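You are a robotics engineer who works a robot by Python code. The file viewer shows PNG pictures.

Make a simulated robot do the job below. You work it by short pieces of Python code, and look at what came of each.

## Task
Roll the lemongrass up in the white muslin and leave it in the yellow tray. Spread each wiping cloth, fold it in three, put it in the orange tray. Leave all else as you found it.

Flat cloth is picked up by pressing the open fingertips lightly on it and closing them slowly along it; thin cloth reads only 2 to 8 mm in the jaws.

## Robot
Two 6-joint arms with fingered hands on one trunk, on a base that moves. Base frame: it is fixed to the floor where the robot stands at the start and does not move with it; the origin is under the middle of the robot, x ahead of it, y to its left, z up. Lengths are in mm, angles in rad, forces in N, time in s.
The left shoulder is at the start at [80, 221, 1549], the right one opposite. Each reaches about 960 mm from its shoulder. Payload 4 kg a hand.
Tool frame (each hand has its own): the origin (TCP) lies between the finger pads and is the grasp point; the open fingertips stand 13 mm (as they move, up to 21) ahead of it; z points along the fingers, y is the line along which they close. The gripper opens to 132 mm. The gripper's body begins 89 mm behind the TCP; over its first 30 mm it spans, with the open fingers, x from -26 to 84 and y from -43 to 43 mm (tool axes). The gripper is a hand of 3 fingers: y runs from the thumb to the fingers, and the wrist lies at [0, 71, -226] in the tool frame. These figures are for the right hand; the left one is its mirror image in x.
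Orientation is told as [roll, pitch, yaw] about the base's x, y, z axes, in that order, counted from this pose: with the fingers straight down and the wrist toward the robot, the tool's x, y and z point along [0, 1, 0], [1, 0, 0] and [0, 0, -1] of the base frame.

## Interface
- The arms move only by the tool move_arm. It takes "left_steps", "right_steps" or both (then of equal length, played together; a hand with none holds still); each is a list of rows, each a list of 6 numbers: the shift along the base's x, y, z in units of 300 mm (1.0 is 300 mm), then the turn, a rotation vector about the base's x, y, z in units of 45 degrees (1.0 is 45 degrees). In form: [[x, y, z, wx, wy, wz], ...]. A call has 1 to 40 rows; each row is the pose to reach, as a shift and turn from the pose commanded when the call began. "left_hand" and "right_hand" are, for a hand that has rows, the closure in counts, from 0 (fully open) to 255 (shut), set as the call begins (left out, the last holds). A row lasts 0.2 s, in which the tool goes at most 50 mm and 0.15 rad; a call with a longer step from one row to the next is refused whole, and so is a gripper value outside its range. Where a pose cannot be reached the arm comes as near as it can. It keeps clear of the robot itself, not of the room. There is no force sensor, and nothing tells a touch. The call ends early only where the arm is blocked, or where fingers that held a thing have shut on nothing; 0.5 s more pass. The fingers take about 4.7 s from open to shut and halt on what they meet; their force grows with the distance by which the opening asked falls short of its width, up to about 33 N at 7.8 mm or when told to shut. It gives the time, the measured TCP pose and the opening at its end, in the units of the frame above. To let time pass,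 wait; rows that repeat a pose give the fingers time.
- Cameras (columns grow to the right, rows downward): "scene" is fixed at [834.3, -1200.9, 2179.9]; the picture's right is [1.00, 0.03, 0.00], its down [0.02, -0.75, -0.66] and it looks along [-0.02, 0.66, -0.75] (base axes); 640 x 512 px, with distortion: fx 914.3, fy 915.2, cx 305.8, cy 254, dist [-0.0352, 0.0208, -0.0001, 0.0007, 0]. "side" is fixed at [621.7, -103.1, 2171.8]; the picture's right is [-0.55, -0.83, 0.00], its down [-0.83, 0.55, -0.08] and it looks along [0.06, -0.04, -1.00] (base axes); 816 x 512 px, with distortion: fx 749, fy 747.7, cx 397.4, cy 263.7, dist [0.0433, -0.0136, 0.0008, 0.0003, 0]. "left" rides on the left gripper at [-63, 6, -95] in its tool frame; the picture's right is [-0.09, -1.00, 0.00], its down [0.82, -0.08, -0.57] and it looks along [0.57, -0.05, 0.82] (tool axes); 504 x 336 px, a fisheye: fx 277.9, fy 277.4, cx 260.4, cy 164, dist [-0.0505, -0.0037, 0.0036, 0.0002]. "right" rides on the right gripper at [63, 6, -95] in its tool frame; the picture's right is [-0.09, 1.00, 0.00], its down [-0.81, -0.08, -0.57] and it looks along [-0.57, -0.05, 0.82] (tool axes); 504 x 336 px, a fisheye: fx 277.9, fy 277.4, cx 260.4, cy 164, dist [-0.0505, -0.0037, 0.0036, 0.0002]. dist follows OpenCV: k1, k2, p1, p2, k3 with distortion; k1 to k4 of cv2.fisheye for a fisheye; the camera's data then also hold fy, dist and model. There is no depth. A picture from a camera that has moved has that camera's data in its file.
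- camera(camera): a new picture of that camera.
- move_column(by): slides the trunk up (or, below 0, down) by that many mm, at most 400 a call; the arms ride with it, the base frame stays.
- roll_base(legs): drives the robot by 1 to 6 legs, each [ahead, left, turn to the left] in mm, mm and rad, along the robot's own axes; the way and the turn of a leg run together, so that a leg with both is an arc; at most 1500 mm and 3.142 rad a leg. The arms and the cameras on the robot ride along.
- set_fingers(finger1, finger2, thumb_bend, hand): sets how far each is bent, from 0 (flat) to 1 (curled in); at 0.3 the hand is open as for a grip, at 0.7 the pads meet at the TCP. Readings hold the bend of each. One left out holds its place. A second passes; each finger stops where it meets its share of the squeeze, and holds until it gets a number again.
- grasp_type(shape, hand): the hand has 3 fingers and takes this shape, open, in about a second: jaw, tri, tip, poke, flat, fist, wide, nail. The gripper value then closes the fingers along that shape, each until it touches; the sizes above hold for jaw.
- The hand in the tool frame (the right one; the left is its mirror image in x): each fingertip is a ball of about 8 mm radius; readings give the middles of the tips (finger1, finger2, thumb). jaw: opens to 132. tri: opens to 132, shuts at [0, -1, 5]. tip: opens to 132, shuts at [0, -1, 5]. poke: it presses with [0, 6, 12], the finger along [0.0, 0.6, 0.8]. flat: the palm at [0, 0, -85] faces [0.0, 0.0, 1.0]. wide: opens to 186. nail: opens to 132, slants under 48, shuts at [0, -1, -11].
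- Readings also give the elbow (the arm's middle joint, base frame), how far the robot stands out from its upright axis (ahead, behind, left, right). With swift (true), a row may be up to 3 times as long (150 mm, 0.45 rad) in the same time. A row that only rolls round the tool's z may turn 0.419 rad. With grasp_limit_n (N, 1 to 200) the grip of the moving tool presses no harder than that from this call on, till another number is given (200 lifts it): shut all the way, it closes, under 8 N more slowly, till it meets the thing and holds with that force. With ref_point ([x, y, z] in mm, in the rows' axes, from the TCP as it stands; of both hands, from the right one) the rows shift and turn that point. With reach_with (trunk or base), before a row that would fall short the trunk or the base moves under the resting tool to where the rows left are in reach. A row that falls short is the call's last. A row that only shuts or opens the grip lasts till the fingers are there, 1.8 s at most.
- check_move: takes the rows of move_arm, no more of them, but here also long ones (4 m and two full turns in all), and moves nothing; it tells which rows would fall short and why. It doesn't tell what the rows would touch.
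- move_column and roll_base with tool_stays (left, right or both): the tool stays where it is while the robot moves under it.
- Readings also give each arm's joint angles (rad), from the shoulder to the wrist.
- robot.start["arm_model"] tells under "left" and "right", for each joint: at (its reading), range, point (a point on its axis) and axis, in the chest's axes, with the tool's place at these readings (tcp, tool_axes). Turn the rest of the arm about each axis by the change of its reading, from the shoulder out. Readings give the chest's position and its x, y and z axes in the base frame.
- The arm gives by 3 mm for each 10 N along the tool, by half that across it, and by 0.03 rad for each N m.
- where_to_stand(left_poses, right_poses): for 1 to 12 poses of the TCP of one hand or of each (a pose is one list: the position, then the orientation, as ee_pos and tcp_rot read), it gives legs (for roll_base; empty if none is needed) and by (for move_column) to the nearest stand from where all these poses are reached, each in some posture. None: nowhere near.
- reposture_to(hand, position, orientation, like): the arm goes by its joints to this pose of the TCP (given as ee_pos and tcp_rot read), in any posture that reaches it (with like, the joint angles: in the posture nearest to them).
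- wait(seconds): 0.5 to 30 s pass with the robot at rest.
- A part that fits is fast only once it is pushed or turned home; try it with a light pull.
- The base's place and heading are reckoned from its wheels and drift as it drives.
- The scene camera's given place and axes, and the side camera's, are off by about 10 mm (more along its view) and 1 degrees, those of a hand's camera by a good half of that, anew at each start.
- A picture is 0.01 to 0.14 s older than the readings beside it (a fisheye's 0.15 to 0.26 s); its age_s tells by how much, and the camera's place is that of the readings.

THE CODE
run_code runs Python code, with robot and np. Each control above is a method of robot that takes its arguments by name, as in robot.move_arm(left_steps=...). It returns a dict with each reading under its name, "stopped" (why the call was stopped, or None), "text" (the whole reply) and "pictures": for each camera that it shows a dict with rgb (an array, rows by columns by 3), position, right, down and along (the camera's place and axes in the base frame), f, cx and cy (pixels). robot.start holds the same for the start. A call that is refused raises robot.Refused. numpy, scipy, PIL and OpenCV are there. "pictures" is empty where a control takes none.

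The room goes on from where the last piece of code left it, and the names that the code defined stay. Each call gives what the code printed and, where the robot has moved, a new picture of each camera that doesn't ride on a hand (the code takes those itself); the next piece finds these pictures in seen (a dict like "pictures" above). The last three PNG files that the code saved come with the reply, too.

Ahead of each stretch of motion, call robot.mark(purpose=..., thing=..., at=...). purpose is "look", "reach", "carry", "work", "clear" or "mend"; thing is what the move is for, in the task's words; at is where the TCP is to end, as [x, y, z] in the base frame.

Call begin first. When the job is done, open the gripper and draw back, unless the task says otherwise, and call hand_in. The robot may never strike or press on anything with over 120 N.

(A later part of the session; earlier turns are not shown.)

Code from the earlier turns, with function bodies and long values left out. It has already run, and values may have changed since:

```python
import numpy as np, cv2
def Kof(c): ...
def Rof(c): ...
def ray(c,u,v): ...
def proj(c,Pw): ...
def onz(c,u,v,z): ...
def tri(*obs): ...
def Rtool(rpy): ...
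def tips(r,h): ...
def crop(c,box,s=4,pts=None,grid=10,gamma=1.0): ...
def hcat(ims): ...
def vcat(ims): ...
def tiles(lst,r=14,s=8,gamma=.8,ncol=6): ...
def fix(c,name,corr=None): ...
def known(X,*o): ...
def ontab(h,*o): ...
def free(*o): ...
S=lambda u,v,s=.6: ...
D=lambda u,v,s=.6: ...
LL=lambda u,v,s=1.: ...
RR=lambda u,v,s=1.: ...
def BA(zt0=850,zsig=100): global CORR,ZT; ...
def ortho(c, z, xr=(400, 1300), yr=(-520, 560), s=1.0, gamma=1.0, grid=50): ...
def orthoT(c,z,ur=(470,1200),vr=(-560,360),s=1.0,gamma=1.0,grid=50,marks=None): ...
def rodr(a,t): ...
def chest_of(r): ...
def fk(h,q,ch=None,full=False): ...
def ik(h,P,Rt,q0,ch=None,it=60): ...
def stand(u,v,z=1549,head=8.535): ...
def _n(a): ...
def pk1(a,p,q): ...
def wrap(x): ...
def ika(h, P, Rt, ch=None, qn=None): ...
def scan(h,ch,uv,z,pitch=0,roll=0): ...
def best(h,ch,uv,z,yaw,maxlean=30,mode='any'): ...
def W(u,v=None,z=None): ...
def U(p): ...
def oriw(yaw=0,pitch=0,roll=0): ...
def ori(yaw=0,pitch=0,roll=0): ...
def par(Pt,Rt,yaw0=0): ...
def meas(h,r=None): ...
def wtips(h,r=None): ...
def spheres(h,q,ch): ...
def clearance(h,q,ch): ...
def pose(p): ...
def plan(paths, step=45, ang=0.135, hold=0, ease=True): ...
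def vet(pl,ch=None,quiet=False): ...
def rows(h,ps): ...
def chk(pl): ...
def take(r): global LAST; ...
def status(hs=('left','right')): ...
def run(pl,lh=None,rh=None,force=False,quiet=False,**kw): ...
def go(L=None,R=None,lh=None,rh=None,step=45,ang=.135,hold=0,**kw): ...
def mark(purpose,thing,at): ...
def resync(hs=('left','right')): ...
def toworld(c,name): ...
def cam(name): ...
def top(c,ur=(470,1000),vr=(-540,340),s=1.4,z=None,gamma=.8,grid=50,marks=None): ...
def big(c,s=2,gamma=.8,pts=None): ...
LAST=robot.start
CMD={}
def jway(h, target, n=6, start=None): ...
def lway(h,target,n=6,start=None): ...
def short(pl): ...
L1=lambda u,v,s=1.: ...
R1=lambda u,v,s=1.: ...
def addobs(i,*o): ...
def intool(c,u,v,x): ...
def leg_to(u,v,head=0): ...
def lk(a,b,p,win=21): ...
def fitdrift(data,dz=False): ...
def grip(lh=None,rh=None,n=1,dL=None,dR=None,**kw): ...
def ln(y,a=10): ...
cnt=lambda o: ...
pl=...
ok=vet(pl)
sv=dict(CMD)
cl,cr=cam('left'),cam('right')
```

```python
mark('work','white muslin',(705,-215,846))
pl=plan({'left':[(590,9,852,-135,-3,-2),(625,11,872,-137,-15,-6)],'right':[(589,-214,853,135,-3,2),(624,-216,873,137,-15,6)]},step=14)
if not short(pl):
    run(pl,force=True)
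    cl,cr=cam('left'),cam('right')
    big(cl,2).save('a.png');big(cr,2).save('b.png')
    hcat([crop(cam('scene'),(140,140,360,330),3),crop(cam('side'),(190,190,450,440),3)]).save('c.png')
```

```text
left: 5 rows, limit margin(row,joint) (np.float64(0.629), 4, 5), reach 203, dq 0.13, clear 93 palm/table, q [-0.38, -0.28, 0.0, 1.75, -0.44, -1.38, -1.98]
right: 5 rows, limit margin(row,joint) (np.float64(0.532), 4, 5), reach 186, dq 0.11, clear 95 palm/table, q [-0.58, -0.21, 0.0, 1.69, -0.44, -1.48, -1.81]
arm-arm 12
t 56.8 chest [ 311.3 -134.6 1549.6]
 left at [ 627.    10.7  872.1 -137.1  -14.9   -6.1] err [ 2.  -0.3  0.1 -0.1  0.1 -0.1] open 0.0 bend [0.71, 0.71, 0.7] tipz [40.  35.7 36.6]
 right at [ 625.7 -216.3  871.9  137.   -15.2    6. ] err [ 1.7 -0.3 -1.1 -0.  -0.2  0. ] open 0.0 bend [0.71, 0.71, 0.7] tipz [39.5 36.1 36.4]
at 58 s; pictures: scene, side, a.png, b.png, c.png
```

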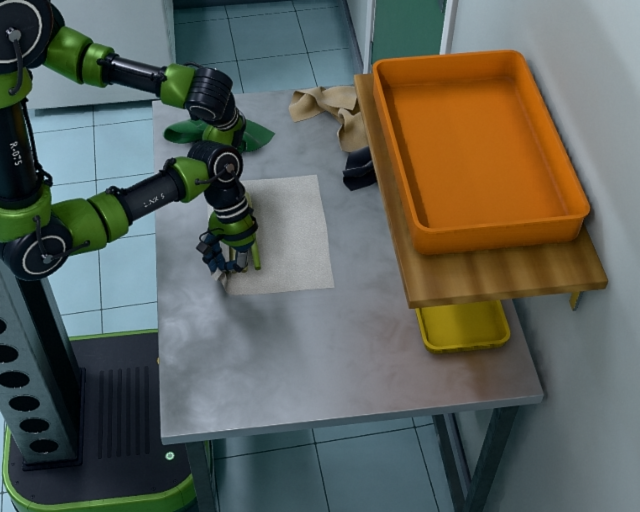

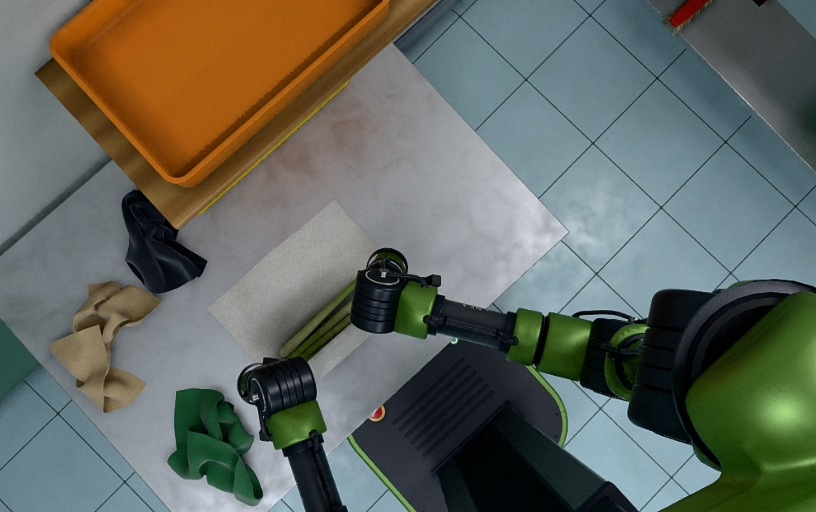

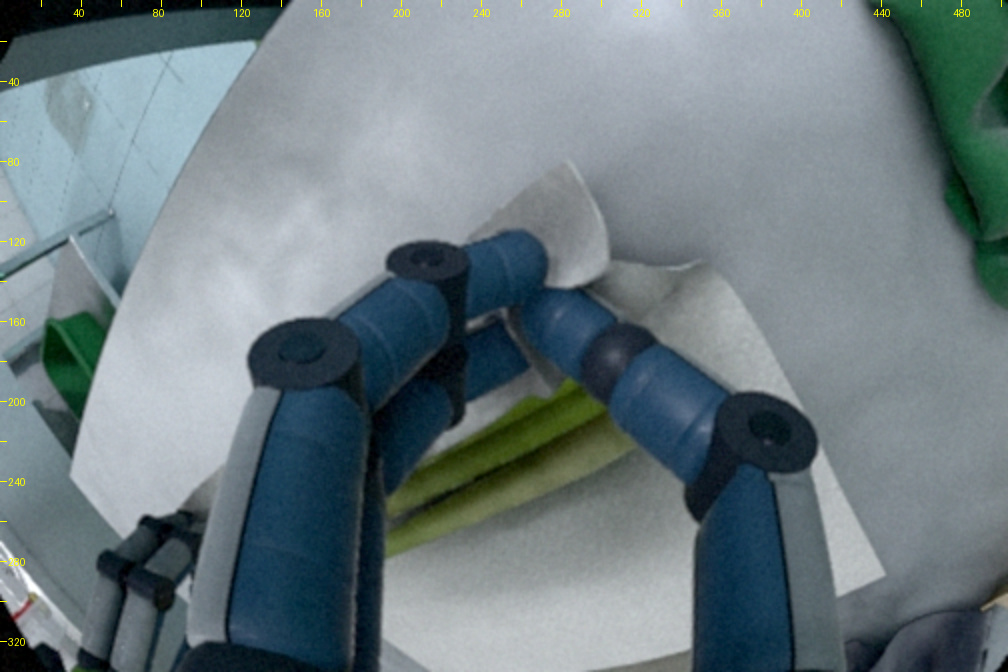

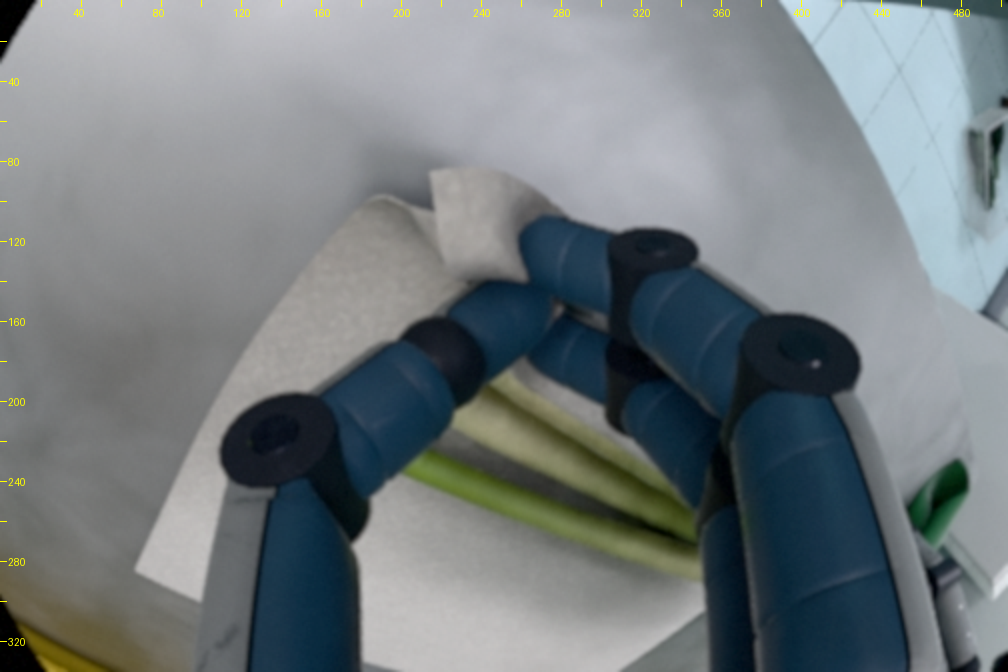

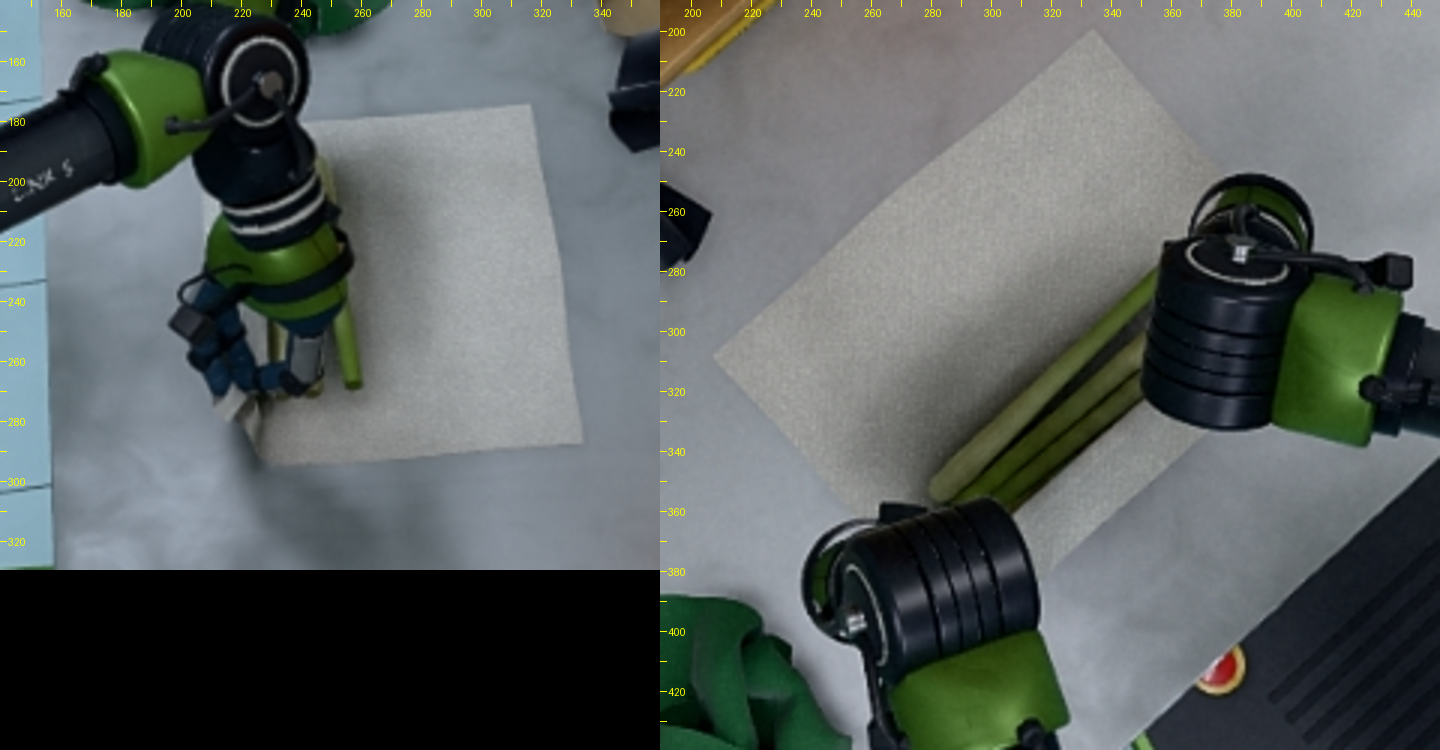

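```python
hcat([top(cam('side'),(560,860),(-280,80),2,z=ZT+8,grid=20),top(cr,(560,860),(-280,80),2,z=ZT+8,grid=20)]).save('a.png')
```

```text
at 60 s; pictures: a.png
```

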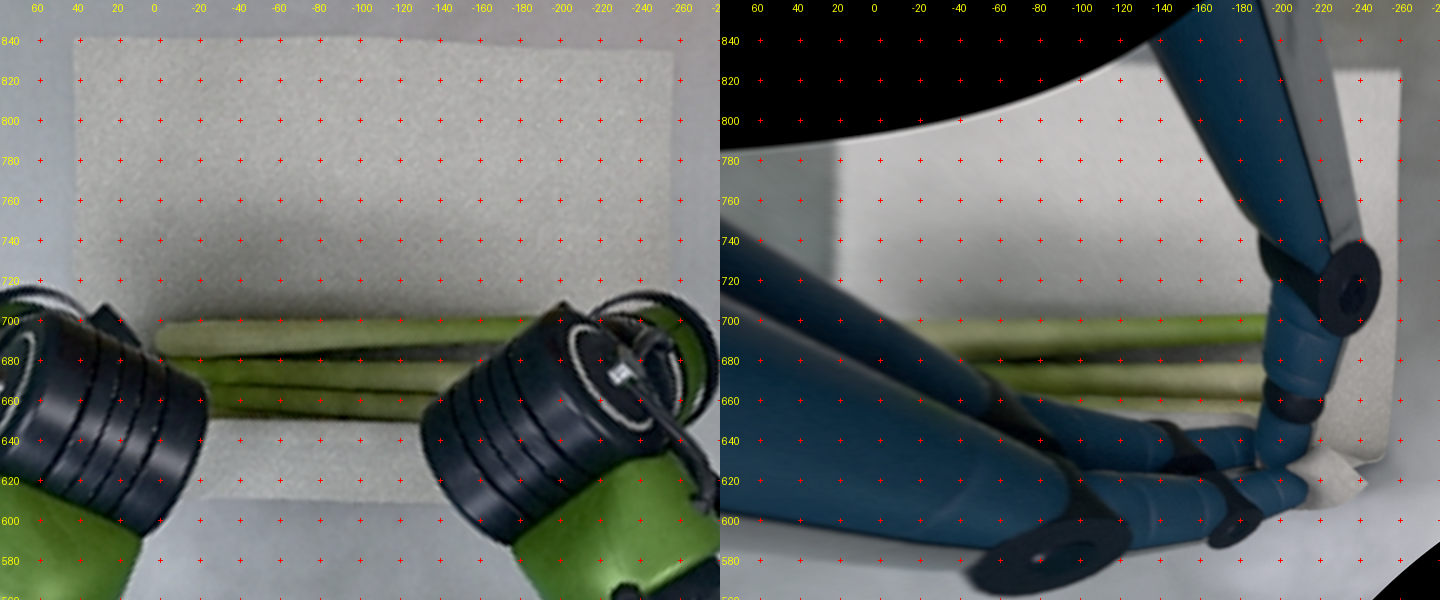

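```python
pl=plan({'left':[(655,13,868,-138,-35,-7),(684,14,854,-139,-52,-8)],'right':[(655,-218,869,138,-35,7),(684,-219,855,139,-52,8)]},step=14,ang=.11)
vet(pl)
if not short(pl):
    mark('work','white muslin',(684,-219,855))
    run(pl,force=True)
    cl,cr=cam('left'),cam('right')
    big(cl,2).save('a.png');big(cr,2).save('b.png')
    hcat([crop(cam('scene'),(140,140,360,330),3),top(cam('side'),(560,860),(-280,80),2,z=ZT+8,grid=20)]).save('c.png')
```

```text
left: 6 rows, limit margin(row,joint) (np.float64(0.401), 4, 5), reach 37, dq 0.26, clear 57 palm/table, q [-0.19, 0.31, 0.0, 0.86, -0.23, -1.58, -2.35]
right: 6 rows, limit margin(row,joint) (np.float64(0.383), 3, 5), reach 26, dq 0.29, clear 58 palm/table, q [-0.33, 0.38, 0.0, 0.76, -0.17, -1.56, -2.23]
arm-arm 46
left: 6 rows, limit margin(row,joint) (np.float64(0.401), 4, 5), reach 37, dq 0.26, clear 57 palm/table, q [-0.19, 0.31, 0.0, 0.86, -0.23, -1.58, -2.35]
right: 6 rows, limit margin(row,joint) (np.float64(0.383), 3, 5), reach 26, dq 0.29, clear 58 palm/table, q [-0.33, 0.38, 0.0, 0.76, -0.17, -1.56, -2.23]
arm-arm 46
t 61.9 chest [ 312.  -134.6 1549.6]
 left at [ 684.7   13.4  854.2 -139.   -52.3   -8.3] err [ 0.7 -0.6  0.2 -0.  -0.3 -0.3] open 0.0 bend [0.72, 0.71, 0.7] tipz [28.8 18.  17.7]
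 right at [ 684.7 -218.5  854.2  139.   -52.4    8.5] err [ 0.7  0.5 -0.8 -0.  -0.4  0.5] open 0.0 bend [0.71, 0.71, 0.7] tipz [28.7 18.2 18.1]
at 63 s; pictures: scene, side, a.png, b.png, c.png
```

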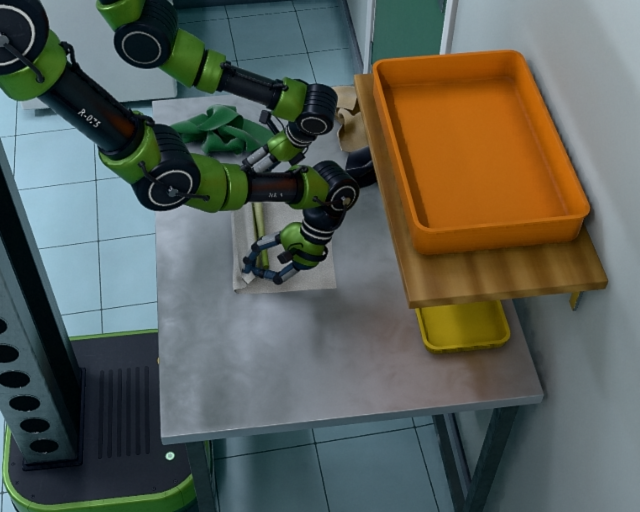

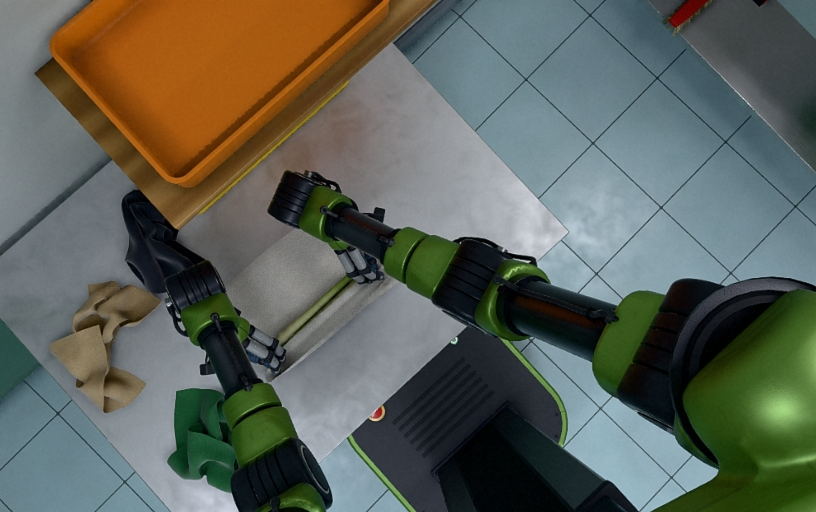

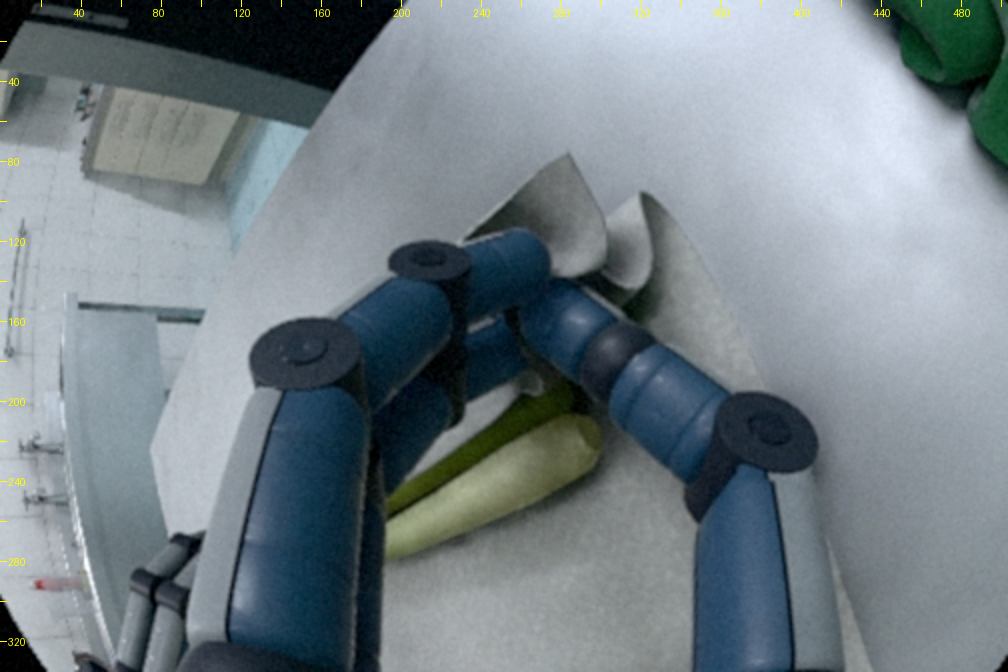

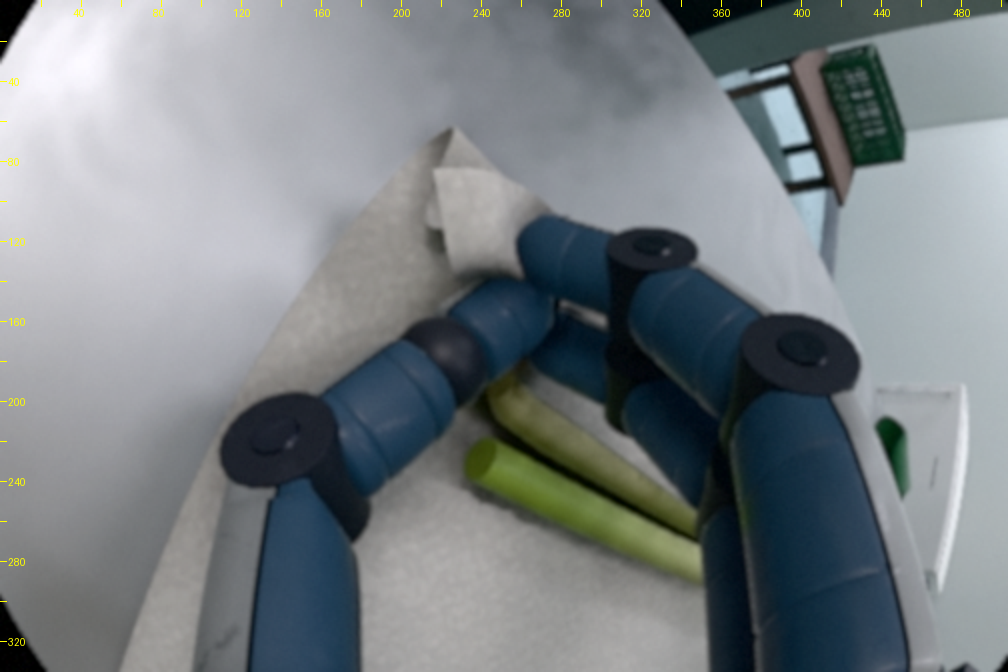

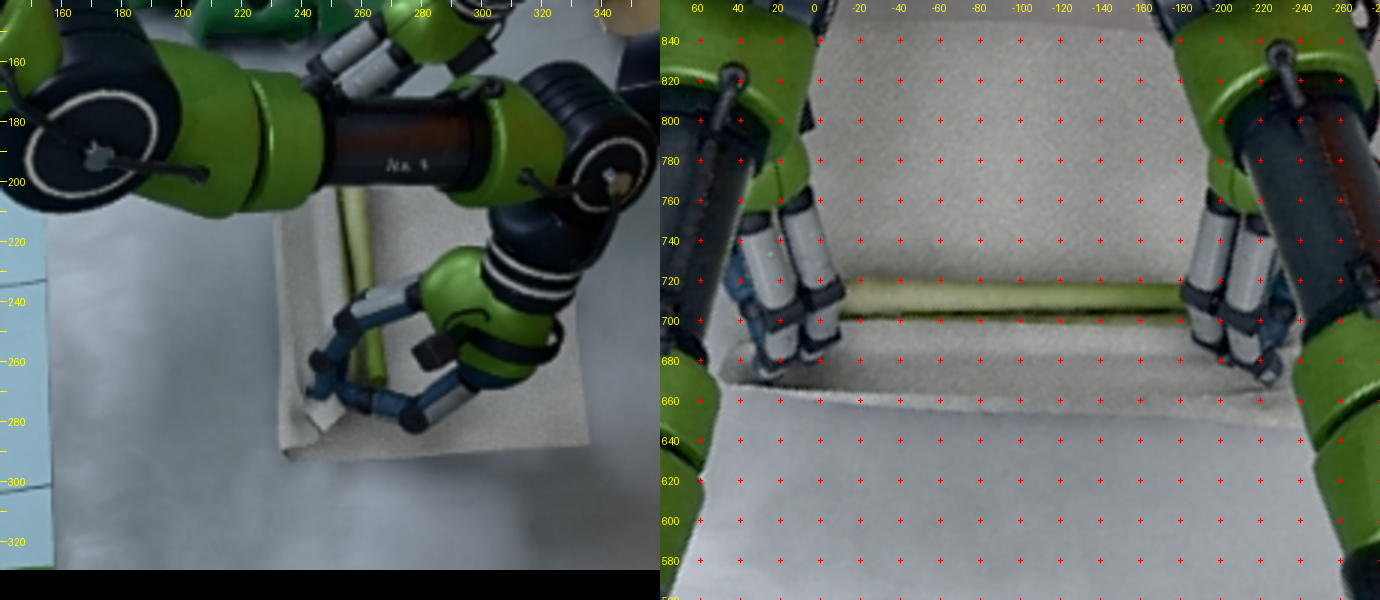

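```python
mark('clear','white muslin',(725,-228,890))
grip(lh=cnt(26),rh=cnt(26),n=4,dL=[6,1,6],dR=[6,-1,6])
go(L=[(725,24,888,-139,-45,-8)],R=[(725,-229,889,139,-45,8)],lh=cnt(36),rh=cnt(36),step=14,force=True)
cl,cr=cam('left'),cam('right')
big(cl,2).save('a.png');big(cr,2).save('b.png')
hcat([crop(cam('scene'),(140,140,360,330),3),top(cam('side'),(560,860),(-280,80),2,z=ZT+8,grid=20)]).save('c.png')
```

```text
t 64.6
 left at [ 691.4   15.1  859.7 -138.9  -52.1   -8.3] err [ 1.4  0.1 -0.3  0.1 -0.1 -0.3] open 28.1 bend [0.62, 0.62, 0.61] tipz [46.1 35.4 12.3]
 right at [ 690.9 -220.1  859.4  138.9  -52.1    8.3] err [ 0.9 -0.1 -1.6 -0.1 -0.1  0.3] open 28.1 bend [0.62, 0.62, 0.61] tipz [45.7 35.6 12.7]
left: 4 rows, limit margin(row,joint) (np.float64(0.38), 3, 5), reach 46, dq 0.05, clear 35 wrist/shelf, q [-0.17, 0.28, 0.0, 1.07, -0.26, -1.63, -2.38]
right: 4 rows, limit margin(row,joint) (np.float64(0.371), 3, 5), reach 35, dq 0.06, clear 5 wrist/shelf, q [-0.3, 0.33, 0.0, 0.99, -0.22, -1.64, -2.25]
arm-arm 66
t 65.9 chest [ 313.4 -134.4 1549.6]
 left at [ 725.6   24.4  888.  -139.3  -44.9   -8. ] err [ 0.6  0.4  0.  -0.3  0.1  0. ] open 37.5 bend [0.59, 0.59, 0.59] tipz [74.2 65.8 38.6]
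 right at [ 725.8 -229.8  888.4  139.1  -45.2    7.8] err [ 0.8 -0.8 -0.6  0.1 -0.2 -0.2] open 37.5 bend [0.59, 0.59, 0.58] tipz [75.4 66.3 38.9]
at 66 s; pictures: scene, side, a.png, b.png, c.png
```

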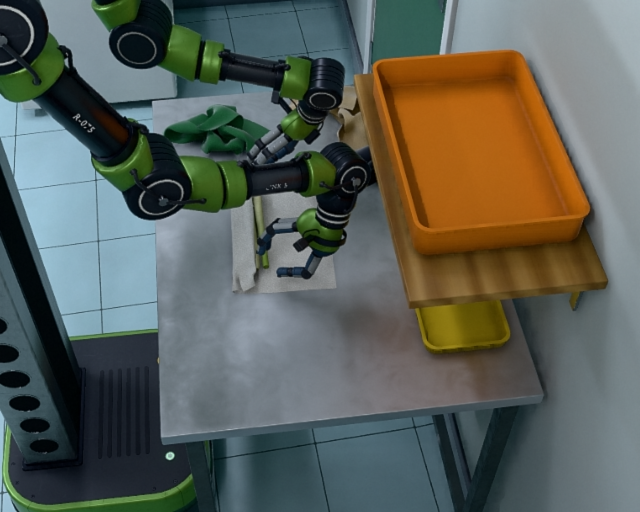

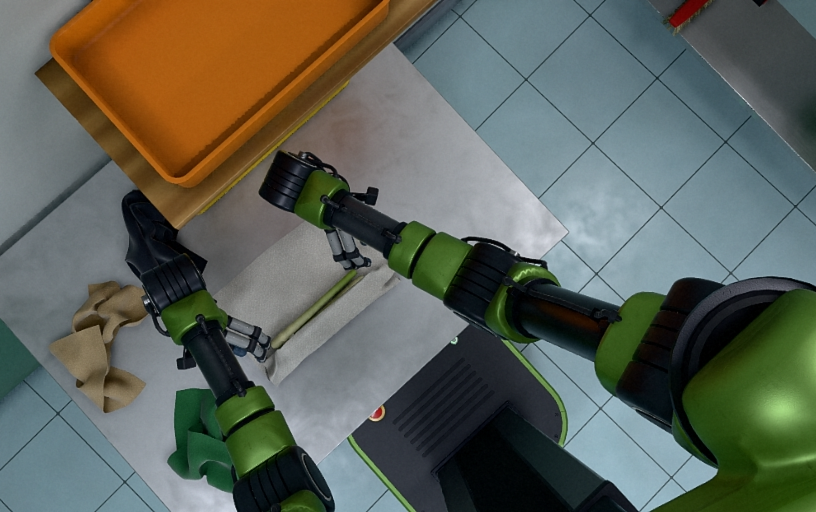

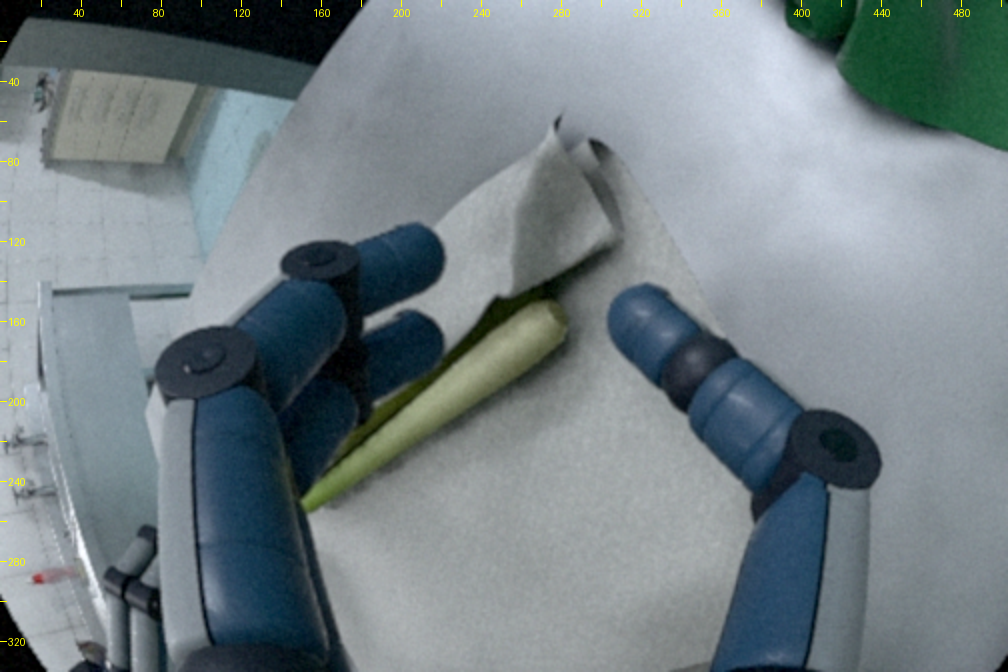

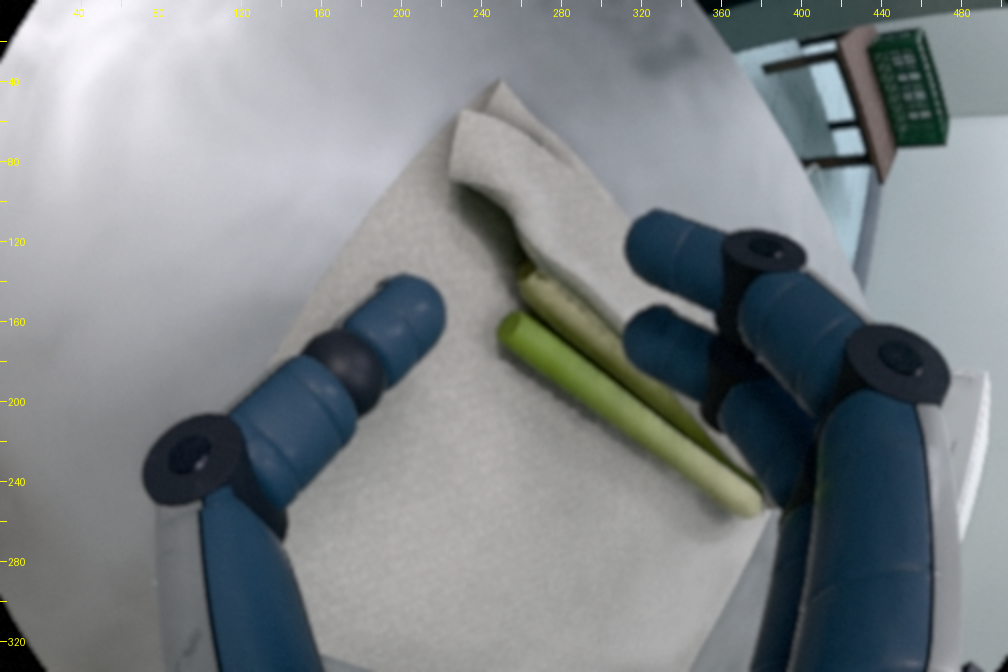

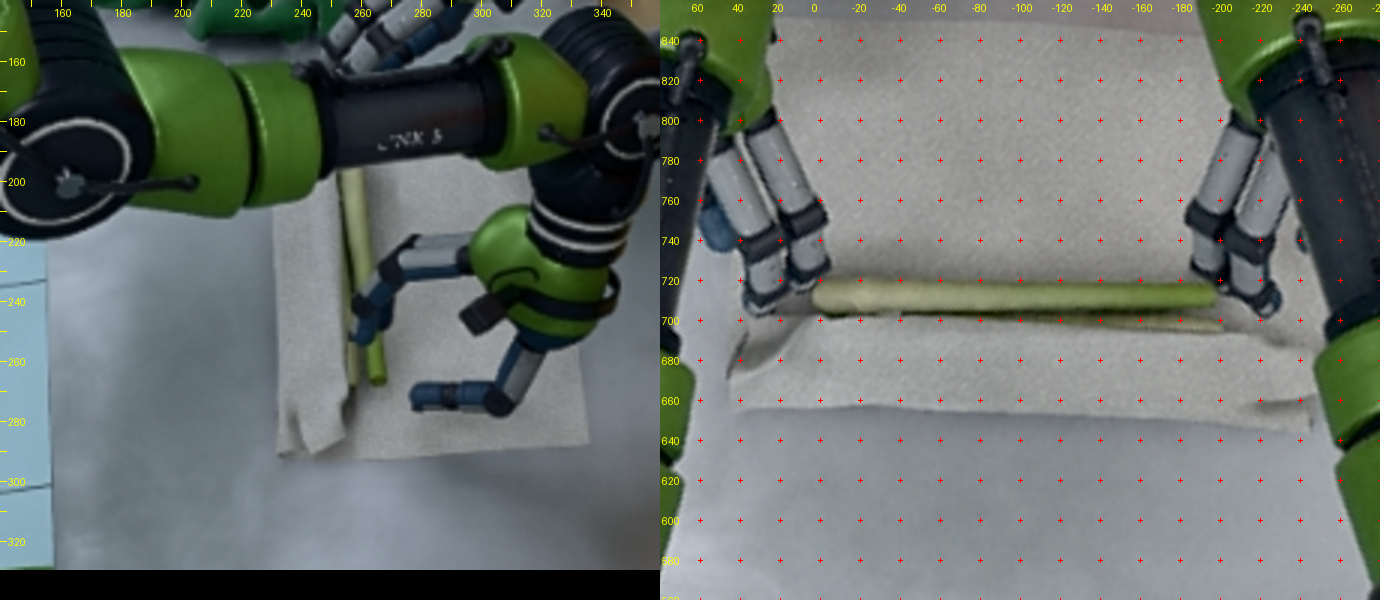

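```python
hcat([crop(cl,(140,40,330,260),4,gamma=1.2),crop(cr,(200,30,400,260),4,gamma=1.2)]).save('a.png')
cs,cd=cam('scene'),cam('side')
hcat([crop(cs,(215,170,295,305),7,gamma=1.2),crop(cd,(255,255,410,395),6,gamma=1.2)]).save('b.png')
```

```text
at 66 s; pictures: a.png, b.png
```

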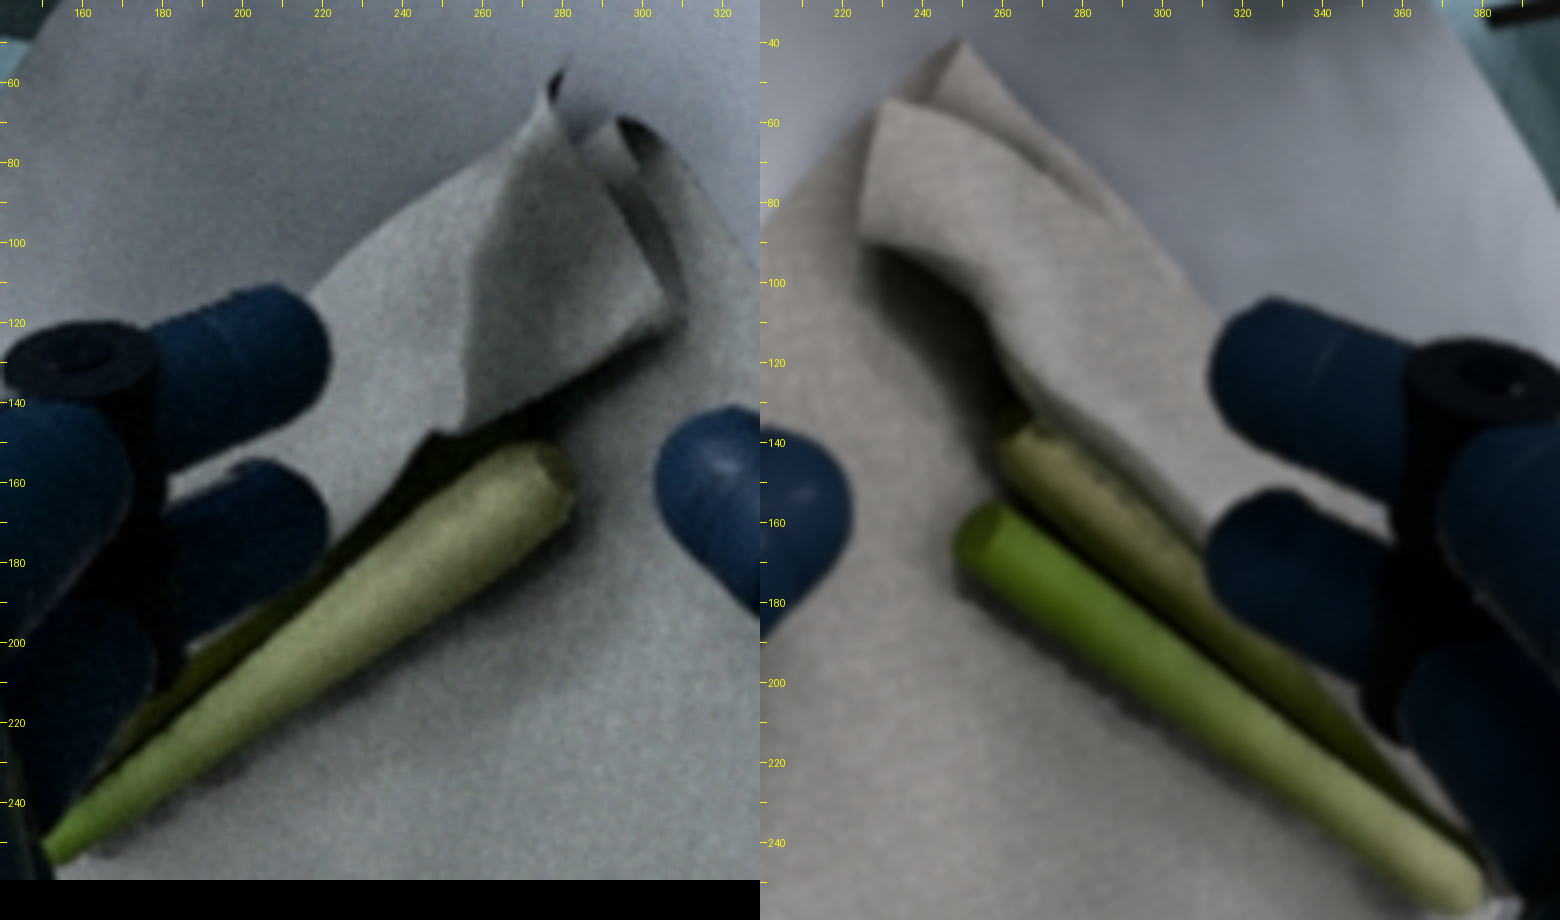

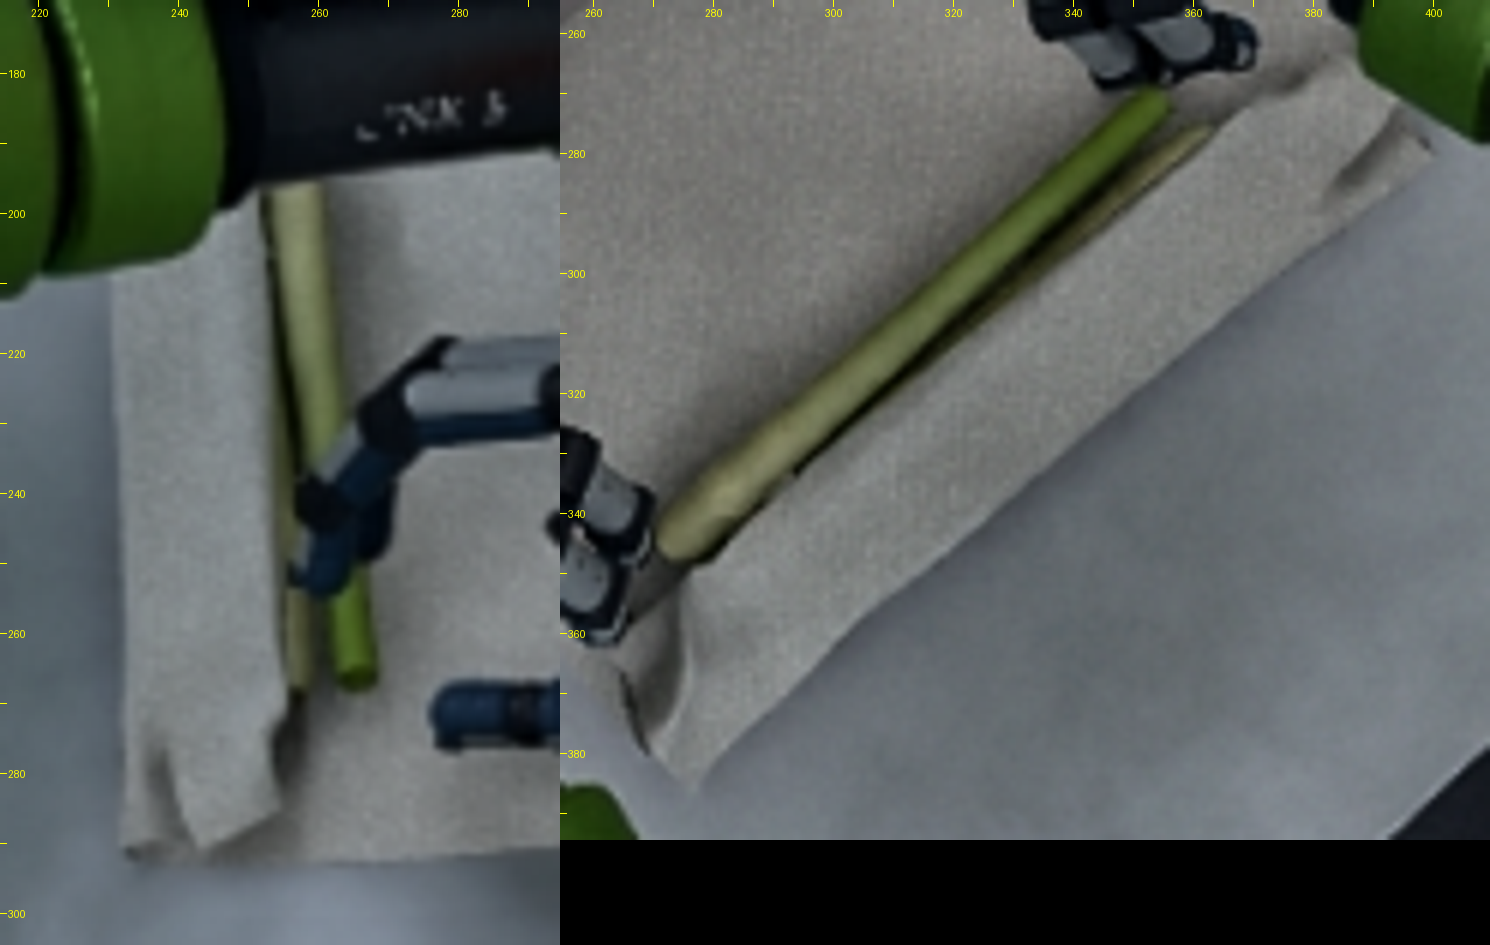

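```python
Z0=821.0
def tp(F,T,v,yaw):
    F=np.array(F,float);T=np.array(T,float);d=F-T;s=np.linalg.norm(d);p=np.arctan2(-d[1],-d[0]);m=(F+T)/2-4.6*np.array([np.sin(p),-np.cos(p)])
    return np.array([m[0],v,Z0+m[1],yaw,np.degrees(p),0]),s-17.5
OFF={'left':np.array([1.2,0,-.1,0,0,0]),'right':np.array([1.,0,-1.3,0,0,0])}
pL,oL=tp((667,25),(731,12),-37,-180);pR,oR=tp((667,24),(730,12),-167,180);print(pL,oL,pR,oR)
up=np.array([0,0,9,0,0,0])
pl=plan({'left':[(712,0,888,-160,-27,-3),(700,-35,872,-179,-13,0),tuple(pL-OFF['left']+up)+(12,)],'right':[(712,-204,888,160,-27,3),(700,-169,872,179,-13,0),tuple(pR-OFF['right']+up)+(12,)]})
vet(pl)
if not short(pl):
    mark('mend','white muslin',pR)
    run(pl,lh=cnt(oL),rh=cnt(oR),force=True)
    cl,cr=cam('left'),cam('right')
    big(cl,2).save('a.png');big(cr,2).save('b.png');print(wtips('left'),wtips('right'))
    hcat([top(cl,(630,770),(-130,70),3.5,z=ZT+15,marks=wtips('left'),grid=20),top(cr,(630,770),(-270,-70),3.5,z=ZT+15,marks=wtips('right'),grid=20)]).save('c.png')
```

```text
[ 699.9  -37.   844.  -180.   -11.5    0. ] 47.80696746902278 [ 699.4 -167.   843.5  180.   -10.8    0. ] 46.63267497929586
left: 9 rows, limit margin(row,joint) (np.float64(0.34), 6, 6), reach 89, dq 0.12, clear 42 wrist/shelf, q [-0.41, -0.16, 0.0, 1.59, -0.23, -0.98, -2.65]
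right: 9 rows, limit margin(row,joint) (np.float64(0.411), 0, 5), reach 77, dq 0.12, clear 16 wrist/shelf, q [-0.59, -0.08, 0.0, 1.52, -0.32, -1.02, -2.45]
arm-arm -7
left: 9 rows, limit margin(row,joint) (np.float64(0.34), 6, 6), reach 89, dq 0.12, clear 42 wrist/shelf, q [-0.41, -0.16, 0.0, 1.59, -0.23, -0.98, -2.65]
right: 9 rows, limit margin(row,joint) (np.float64(0.411), 0, 5), reach 77, dq 0.12, clear 16 wrist/shelf, q [-0.59, -0.08, 0.0, 1.52, -0.32, -1.02, -2.45]
arm-arm -7
t 68.2 chest [ 311.7 -134.5 1549.6]
 left at [ 699.5  -36.9  852.8 -180.2  -11.6   -0.2] err [ 0.8  0.1 -0.3 -0.2 -0.1 -0.2] open 47.8 bend [0.56, 0.56, 0.56] tipz [24.  24.8 12.4]
 right at [ 699.  -166.9  853.4  180.2  -10.8    0.2] err [ 0.6  0.1 -0.4  0.2  0.   0.2] open 46.9 bend [0.56, 0.56, 0.55] tipz [24.6 24.9 14.2]
[[667.5 -24.6 853.9]
 [667.1 -48.5 854.7]
 [729.9 -36.7 842.3]] [[ 667.9 -179.7  854.5]
 [ 667.1 -155.3  854.7]
 [ 729.8 -167.1  844.1]]
at 68 s; pictures: scene, side, a.png, b.png, c.png
```

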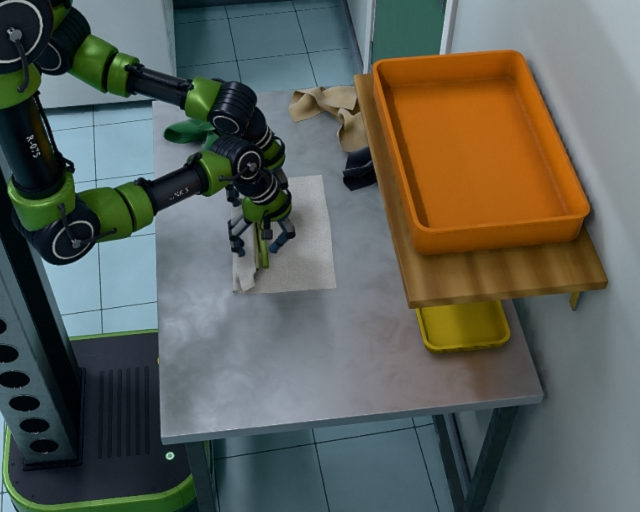

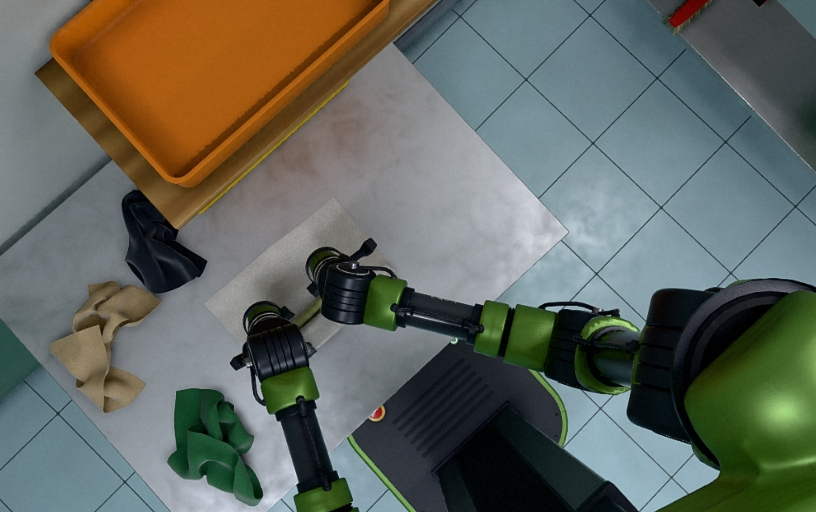

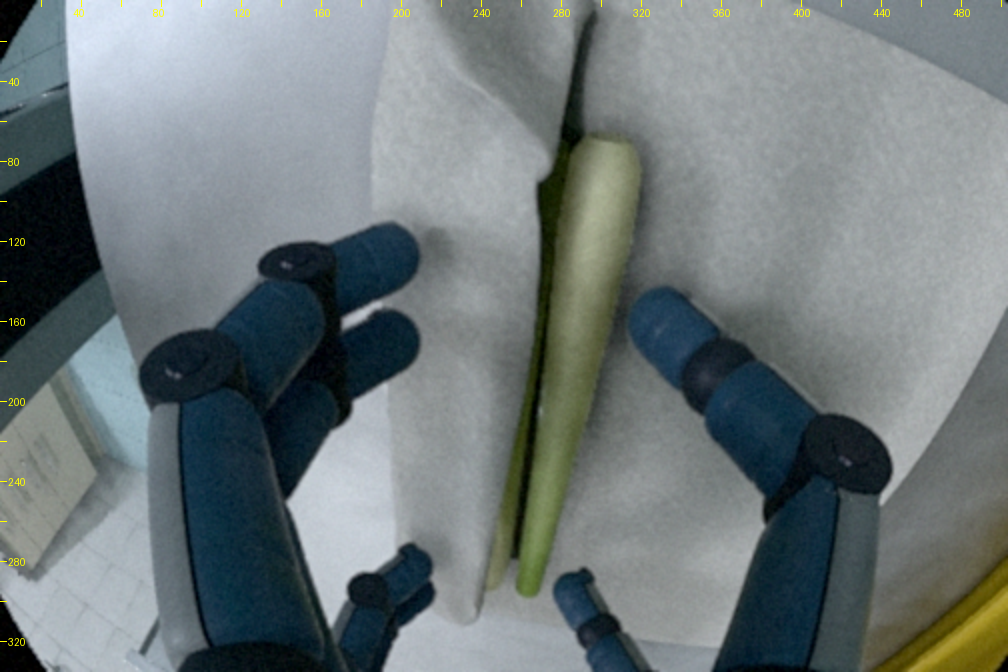

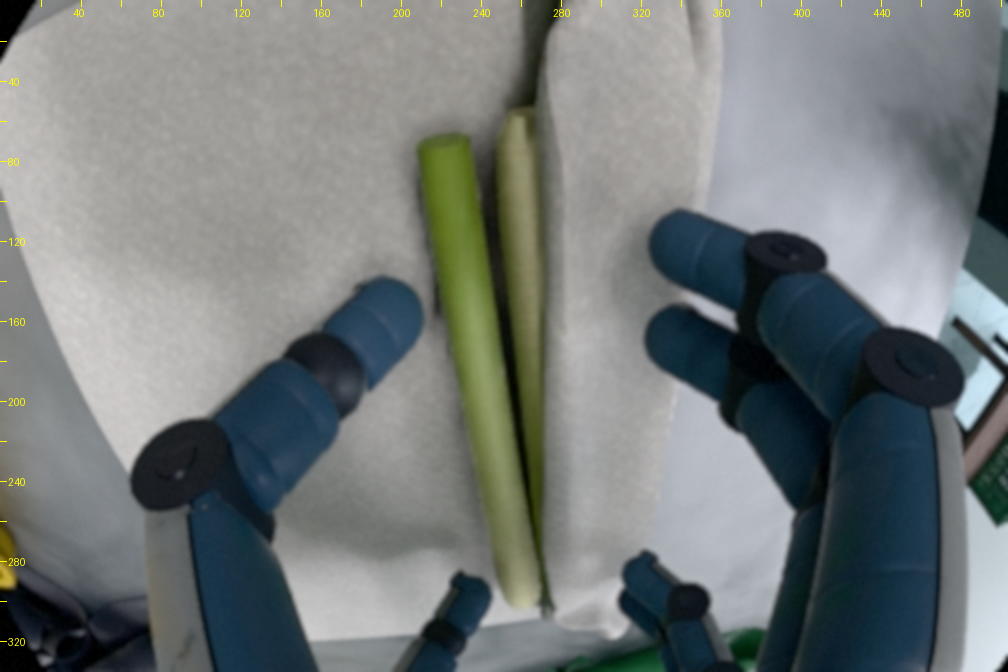

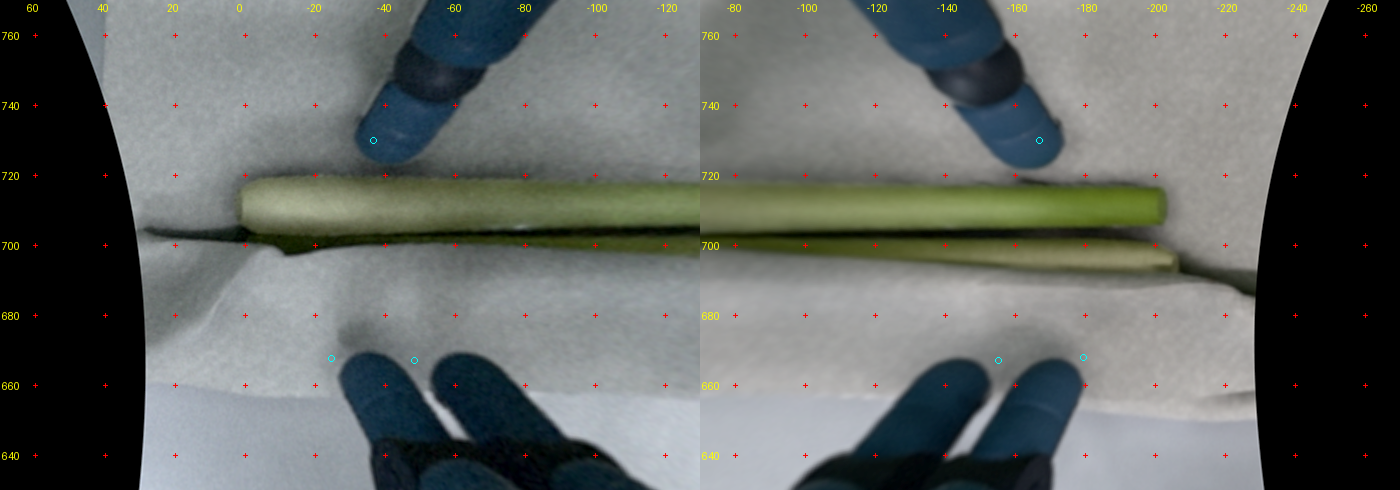

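```python
def hands(lh=None,rh=None):
    cl,cr=cam('left'),cam('right');hcat([big(cl,2).crop((200,0,860,672)),big(cr,2).crop((200,0,860,672))]).save('a.png');return cl,cr
def rowsrun(L=None,R=None,lh=None,rh=None,**kw):
    pl={h:np.array(p,float) for h,p in(('left',L),('right',R)) if p is not None}
    r=run(pl,lh,rh,force=True,quiet=True,**kw);print('t',r['t']);status(pl);return r
pL,oL=tp((667,24.5),(729.5,12),-37,-180);pR,oR=tp((667,24),(728.5,11),-167,180)
go(L=[tuple(pL-OFF['left'])],R=[tuple(pR-OFF['right'])],step=5,force=True)
print(wtips('left'),wtips('right'))
cl,cr=hands()
```

```text
left: 2 rows, limit margin(row,joint) (np.float64(0.358), 0, 6), reach 156, dq 0.02, clear 90 palm/table, q [-0.41, -0.15, 0.0, 1.55, -0.24, -0.95, -2.64]
right: 2 rows, limit margin(row,joint) (np.float64(0.55), 1, 6), reach 138, dq 0.02, clear 90 palm/table, q [-0.58, -0.07, 0.0, 1.47, -0.31, -1.01, -2.45]
arm-arm -7
t 69.1 chest [ 311.5 -134.5 1549.6]
 left at [ 699.1  -37.5  844.6 -180.2  -11.6   -0.2] err [ 1.2 -0.5  0.7 -0.2 -0.3 -0.2] open 48.1 bend [0.55, 0.56, 0.56] tipz [15.8 16.6  4.2]
 right at [ 698.2 -167.2  843.5  180.2  -12.    -0.3] err [ 0.5 -0.2 -0.8  0.2 -0.  -0.3] open 46.9 bend [0.56, 0.56, 0.55] tipz [15.5 15.5  3.7]
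[[667.1 -25.2 845.7]
 [666.7 -49.1 846.5]
 [729.5 -37.4 834.1]] [[ 667.1 -180.   845.3]
 [ 666.2 -155.6  845.4]
 [ 728.8 -167.4  833.5]]
at 69 s; pictures: scene, side, a.png
```

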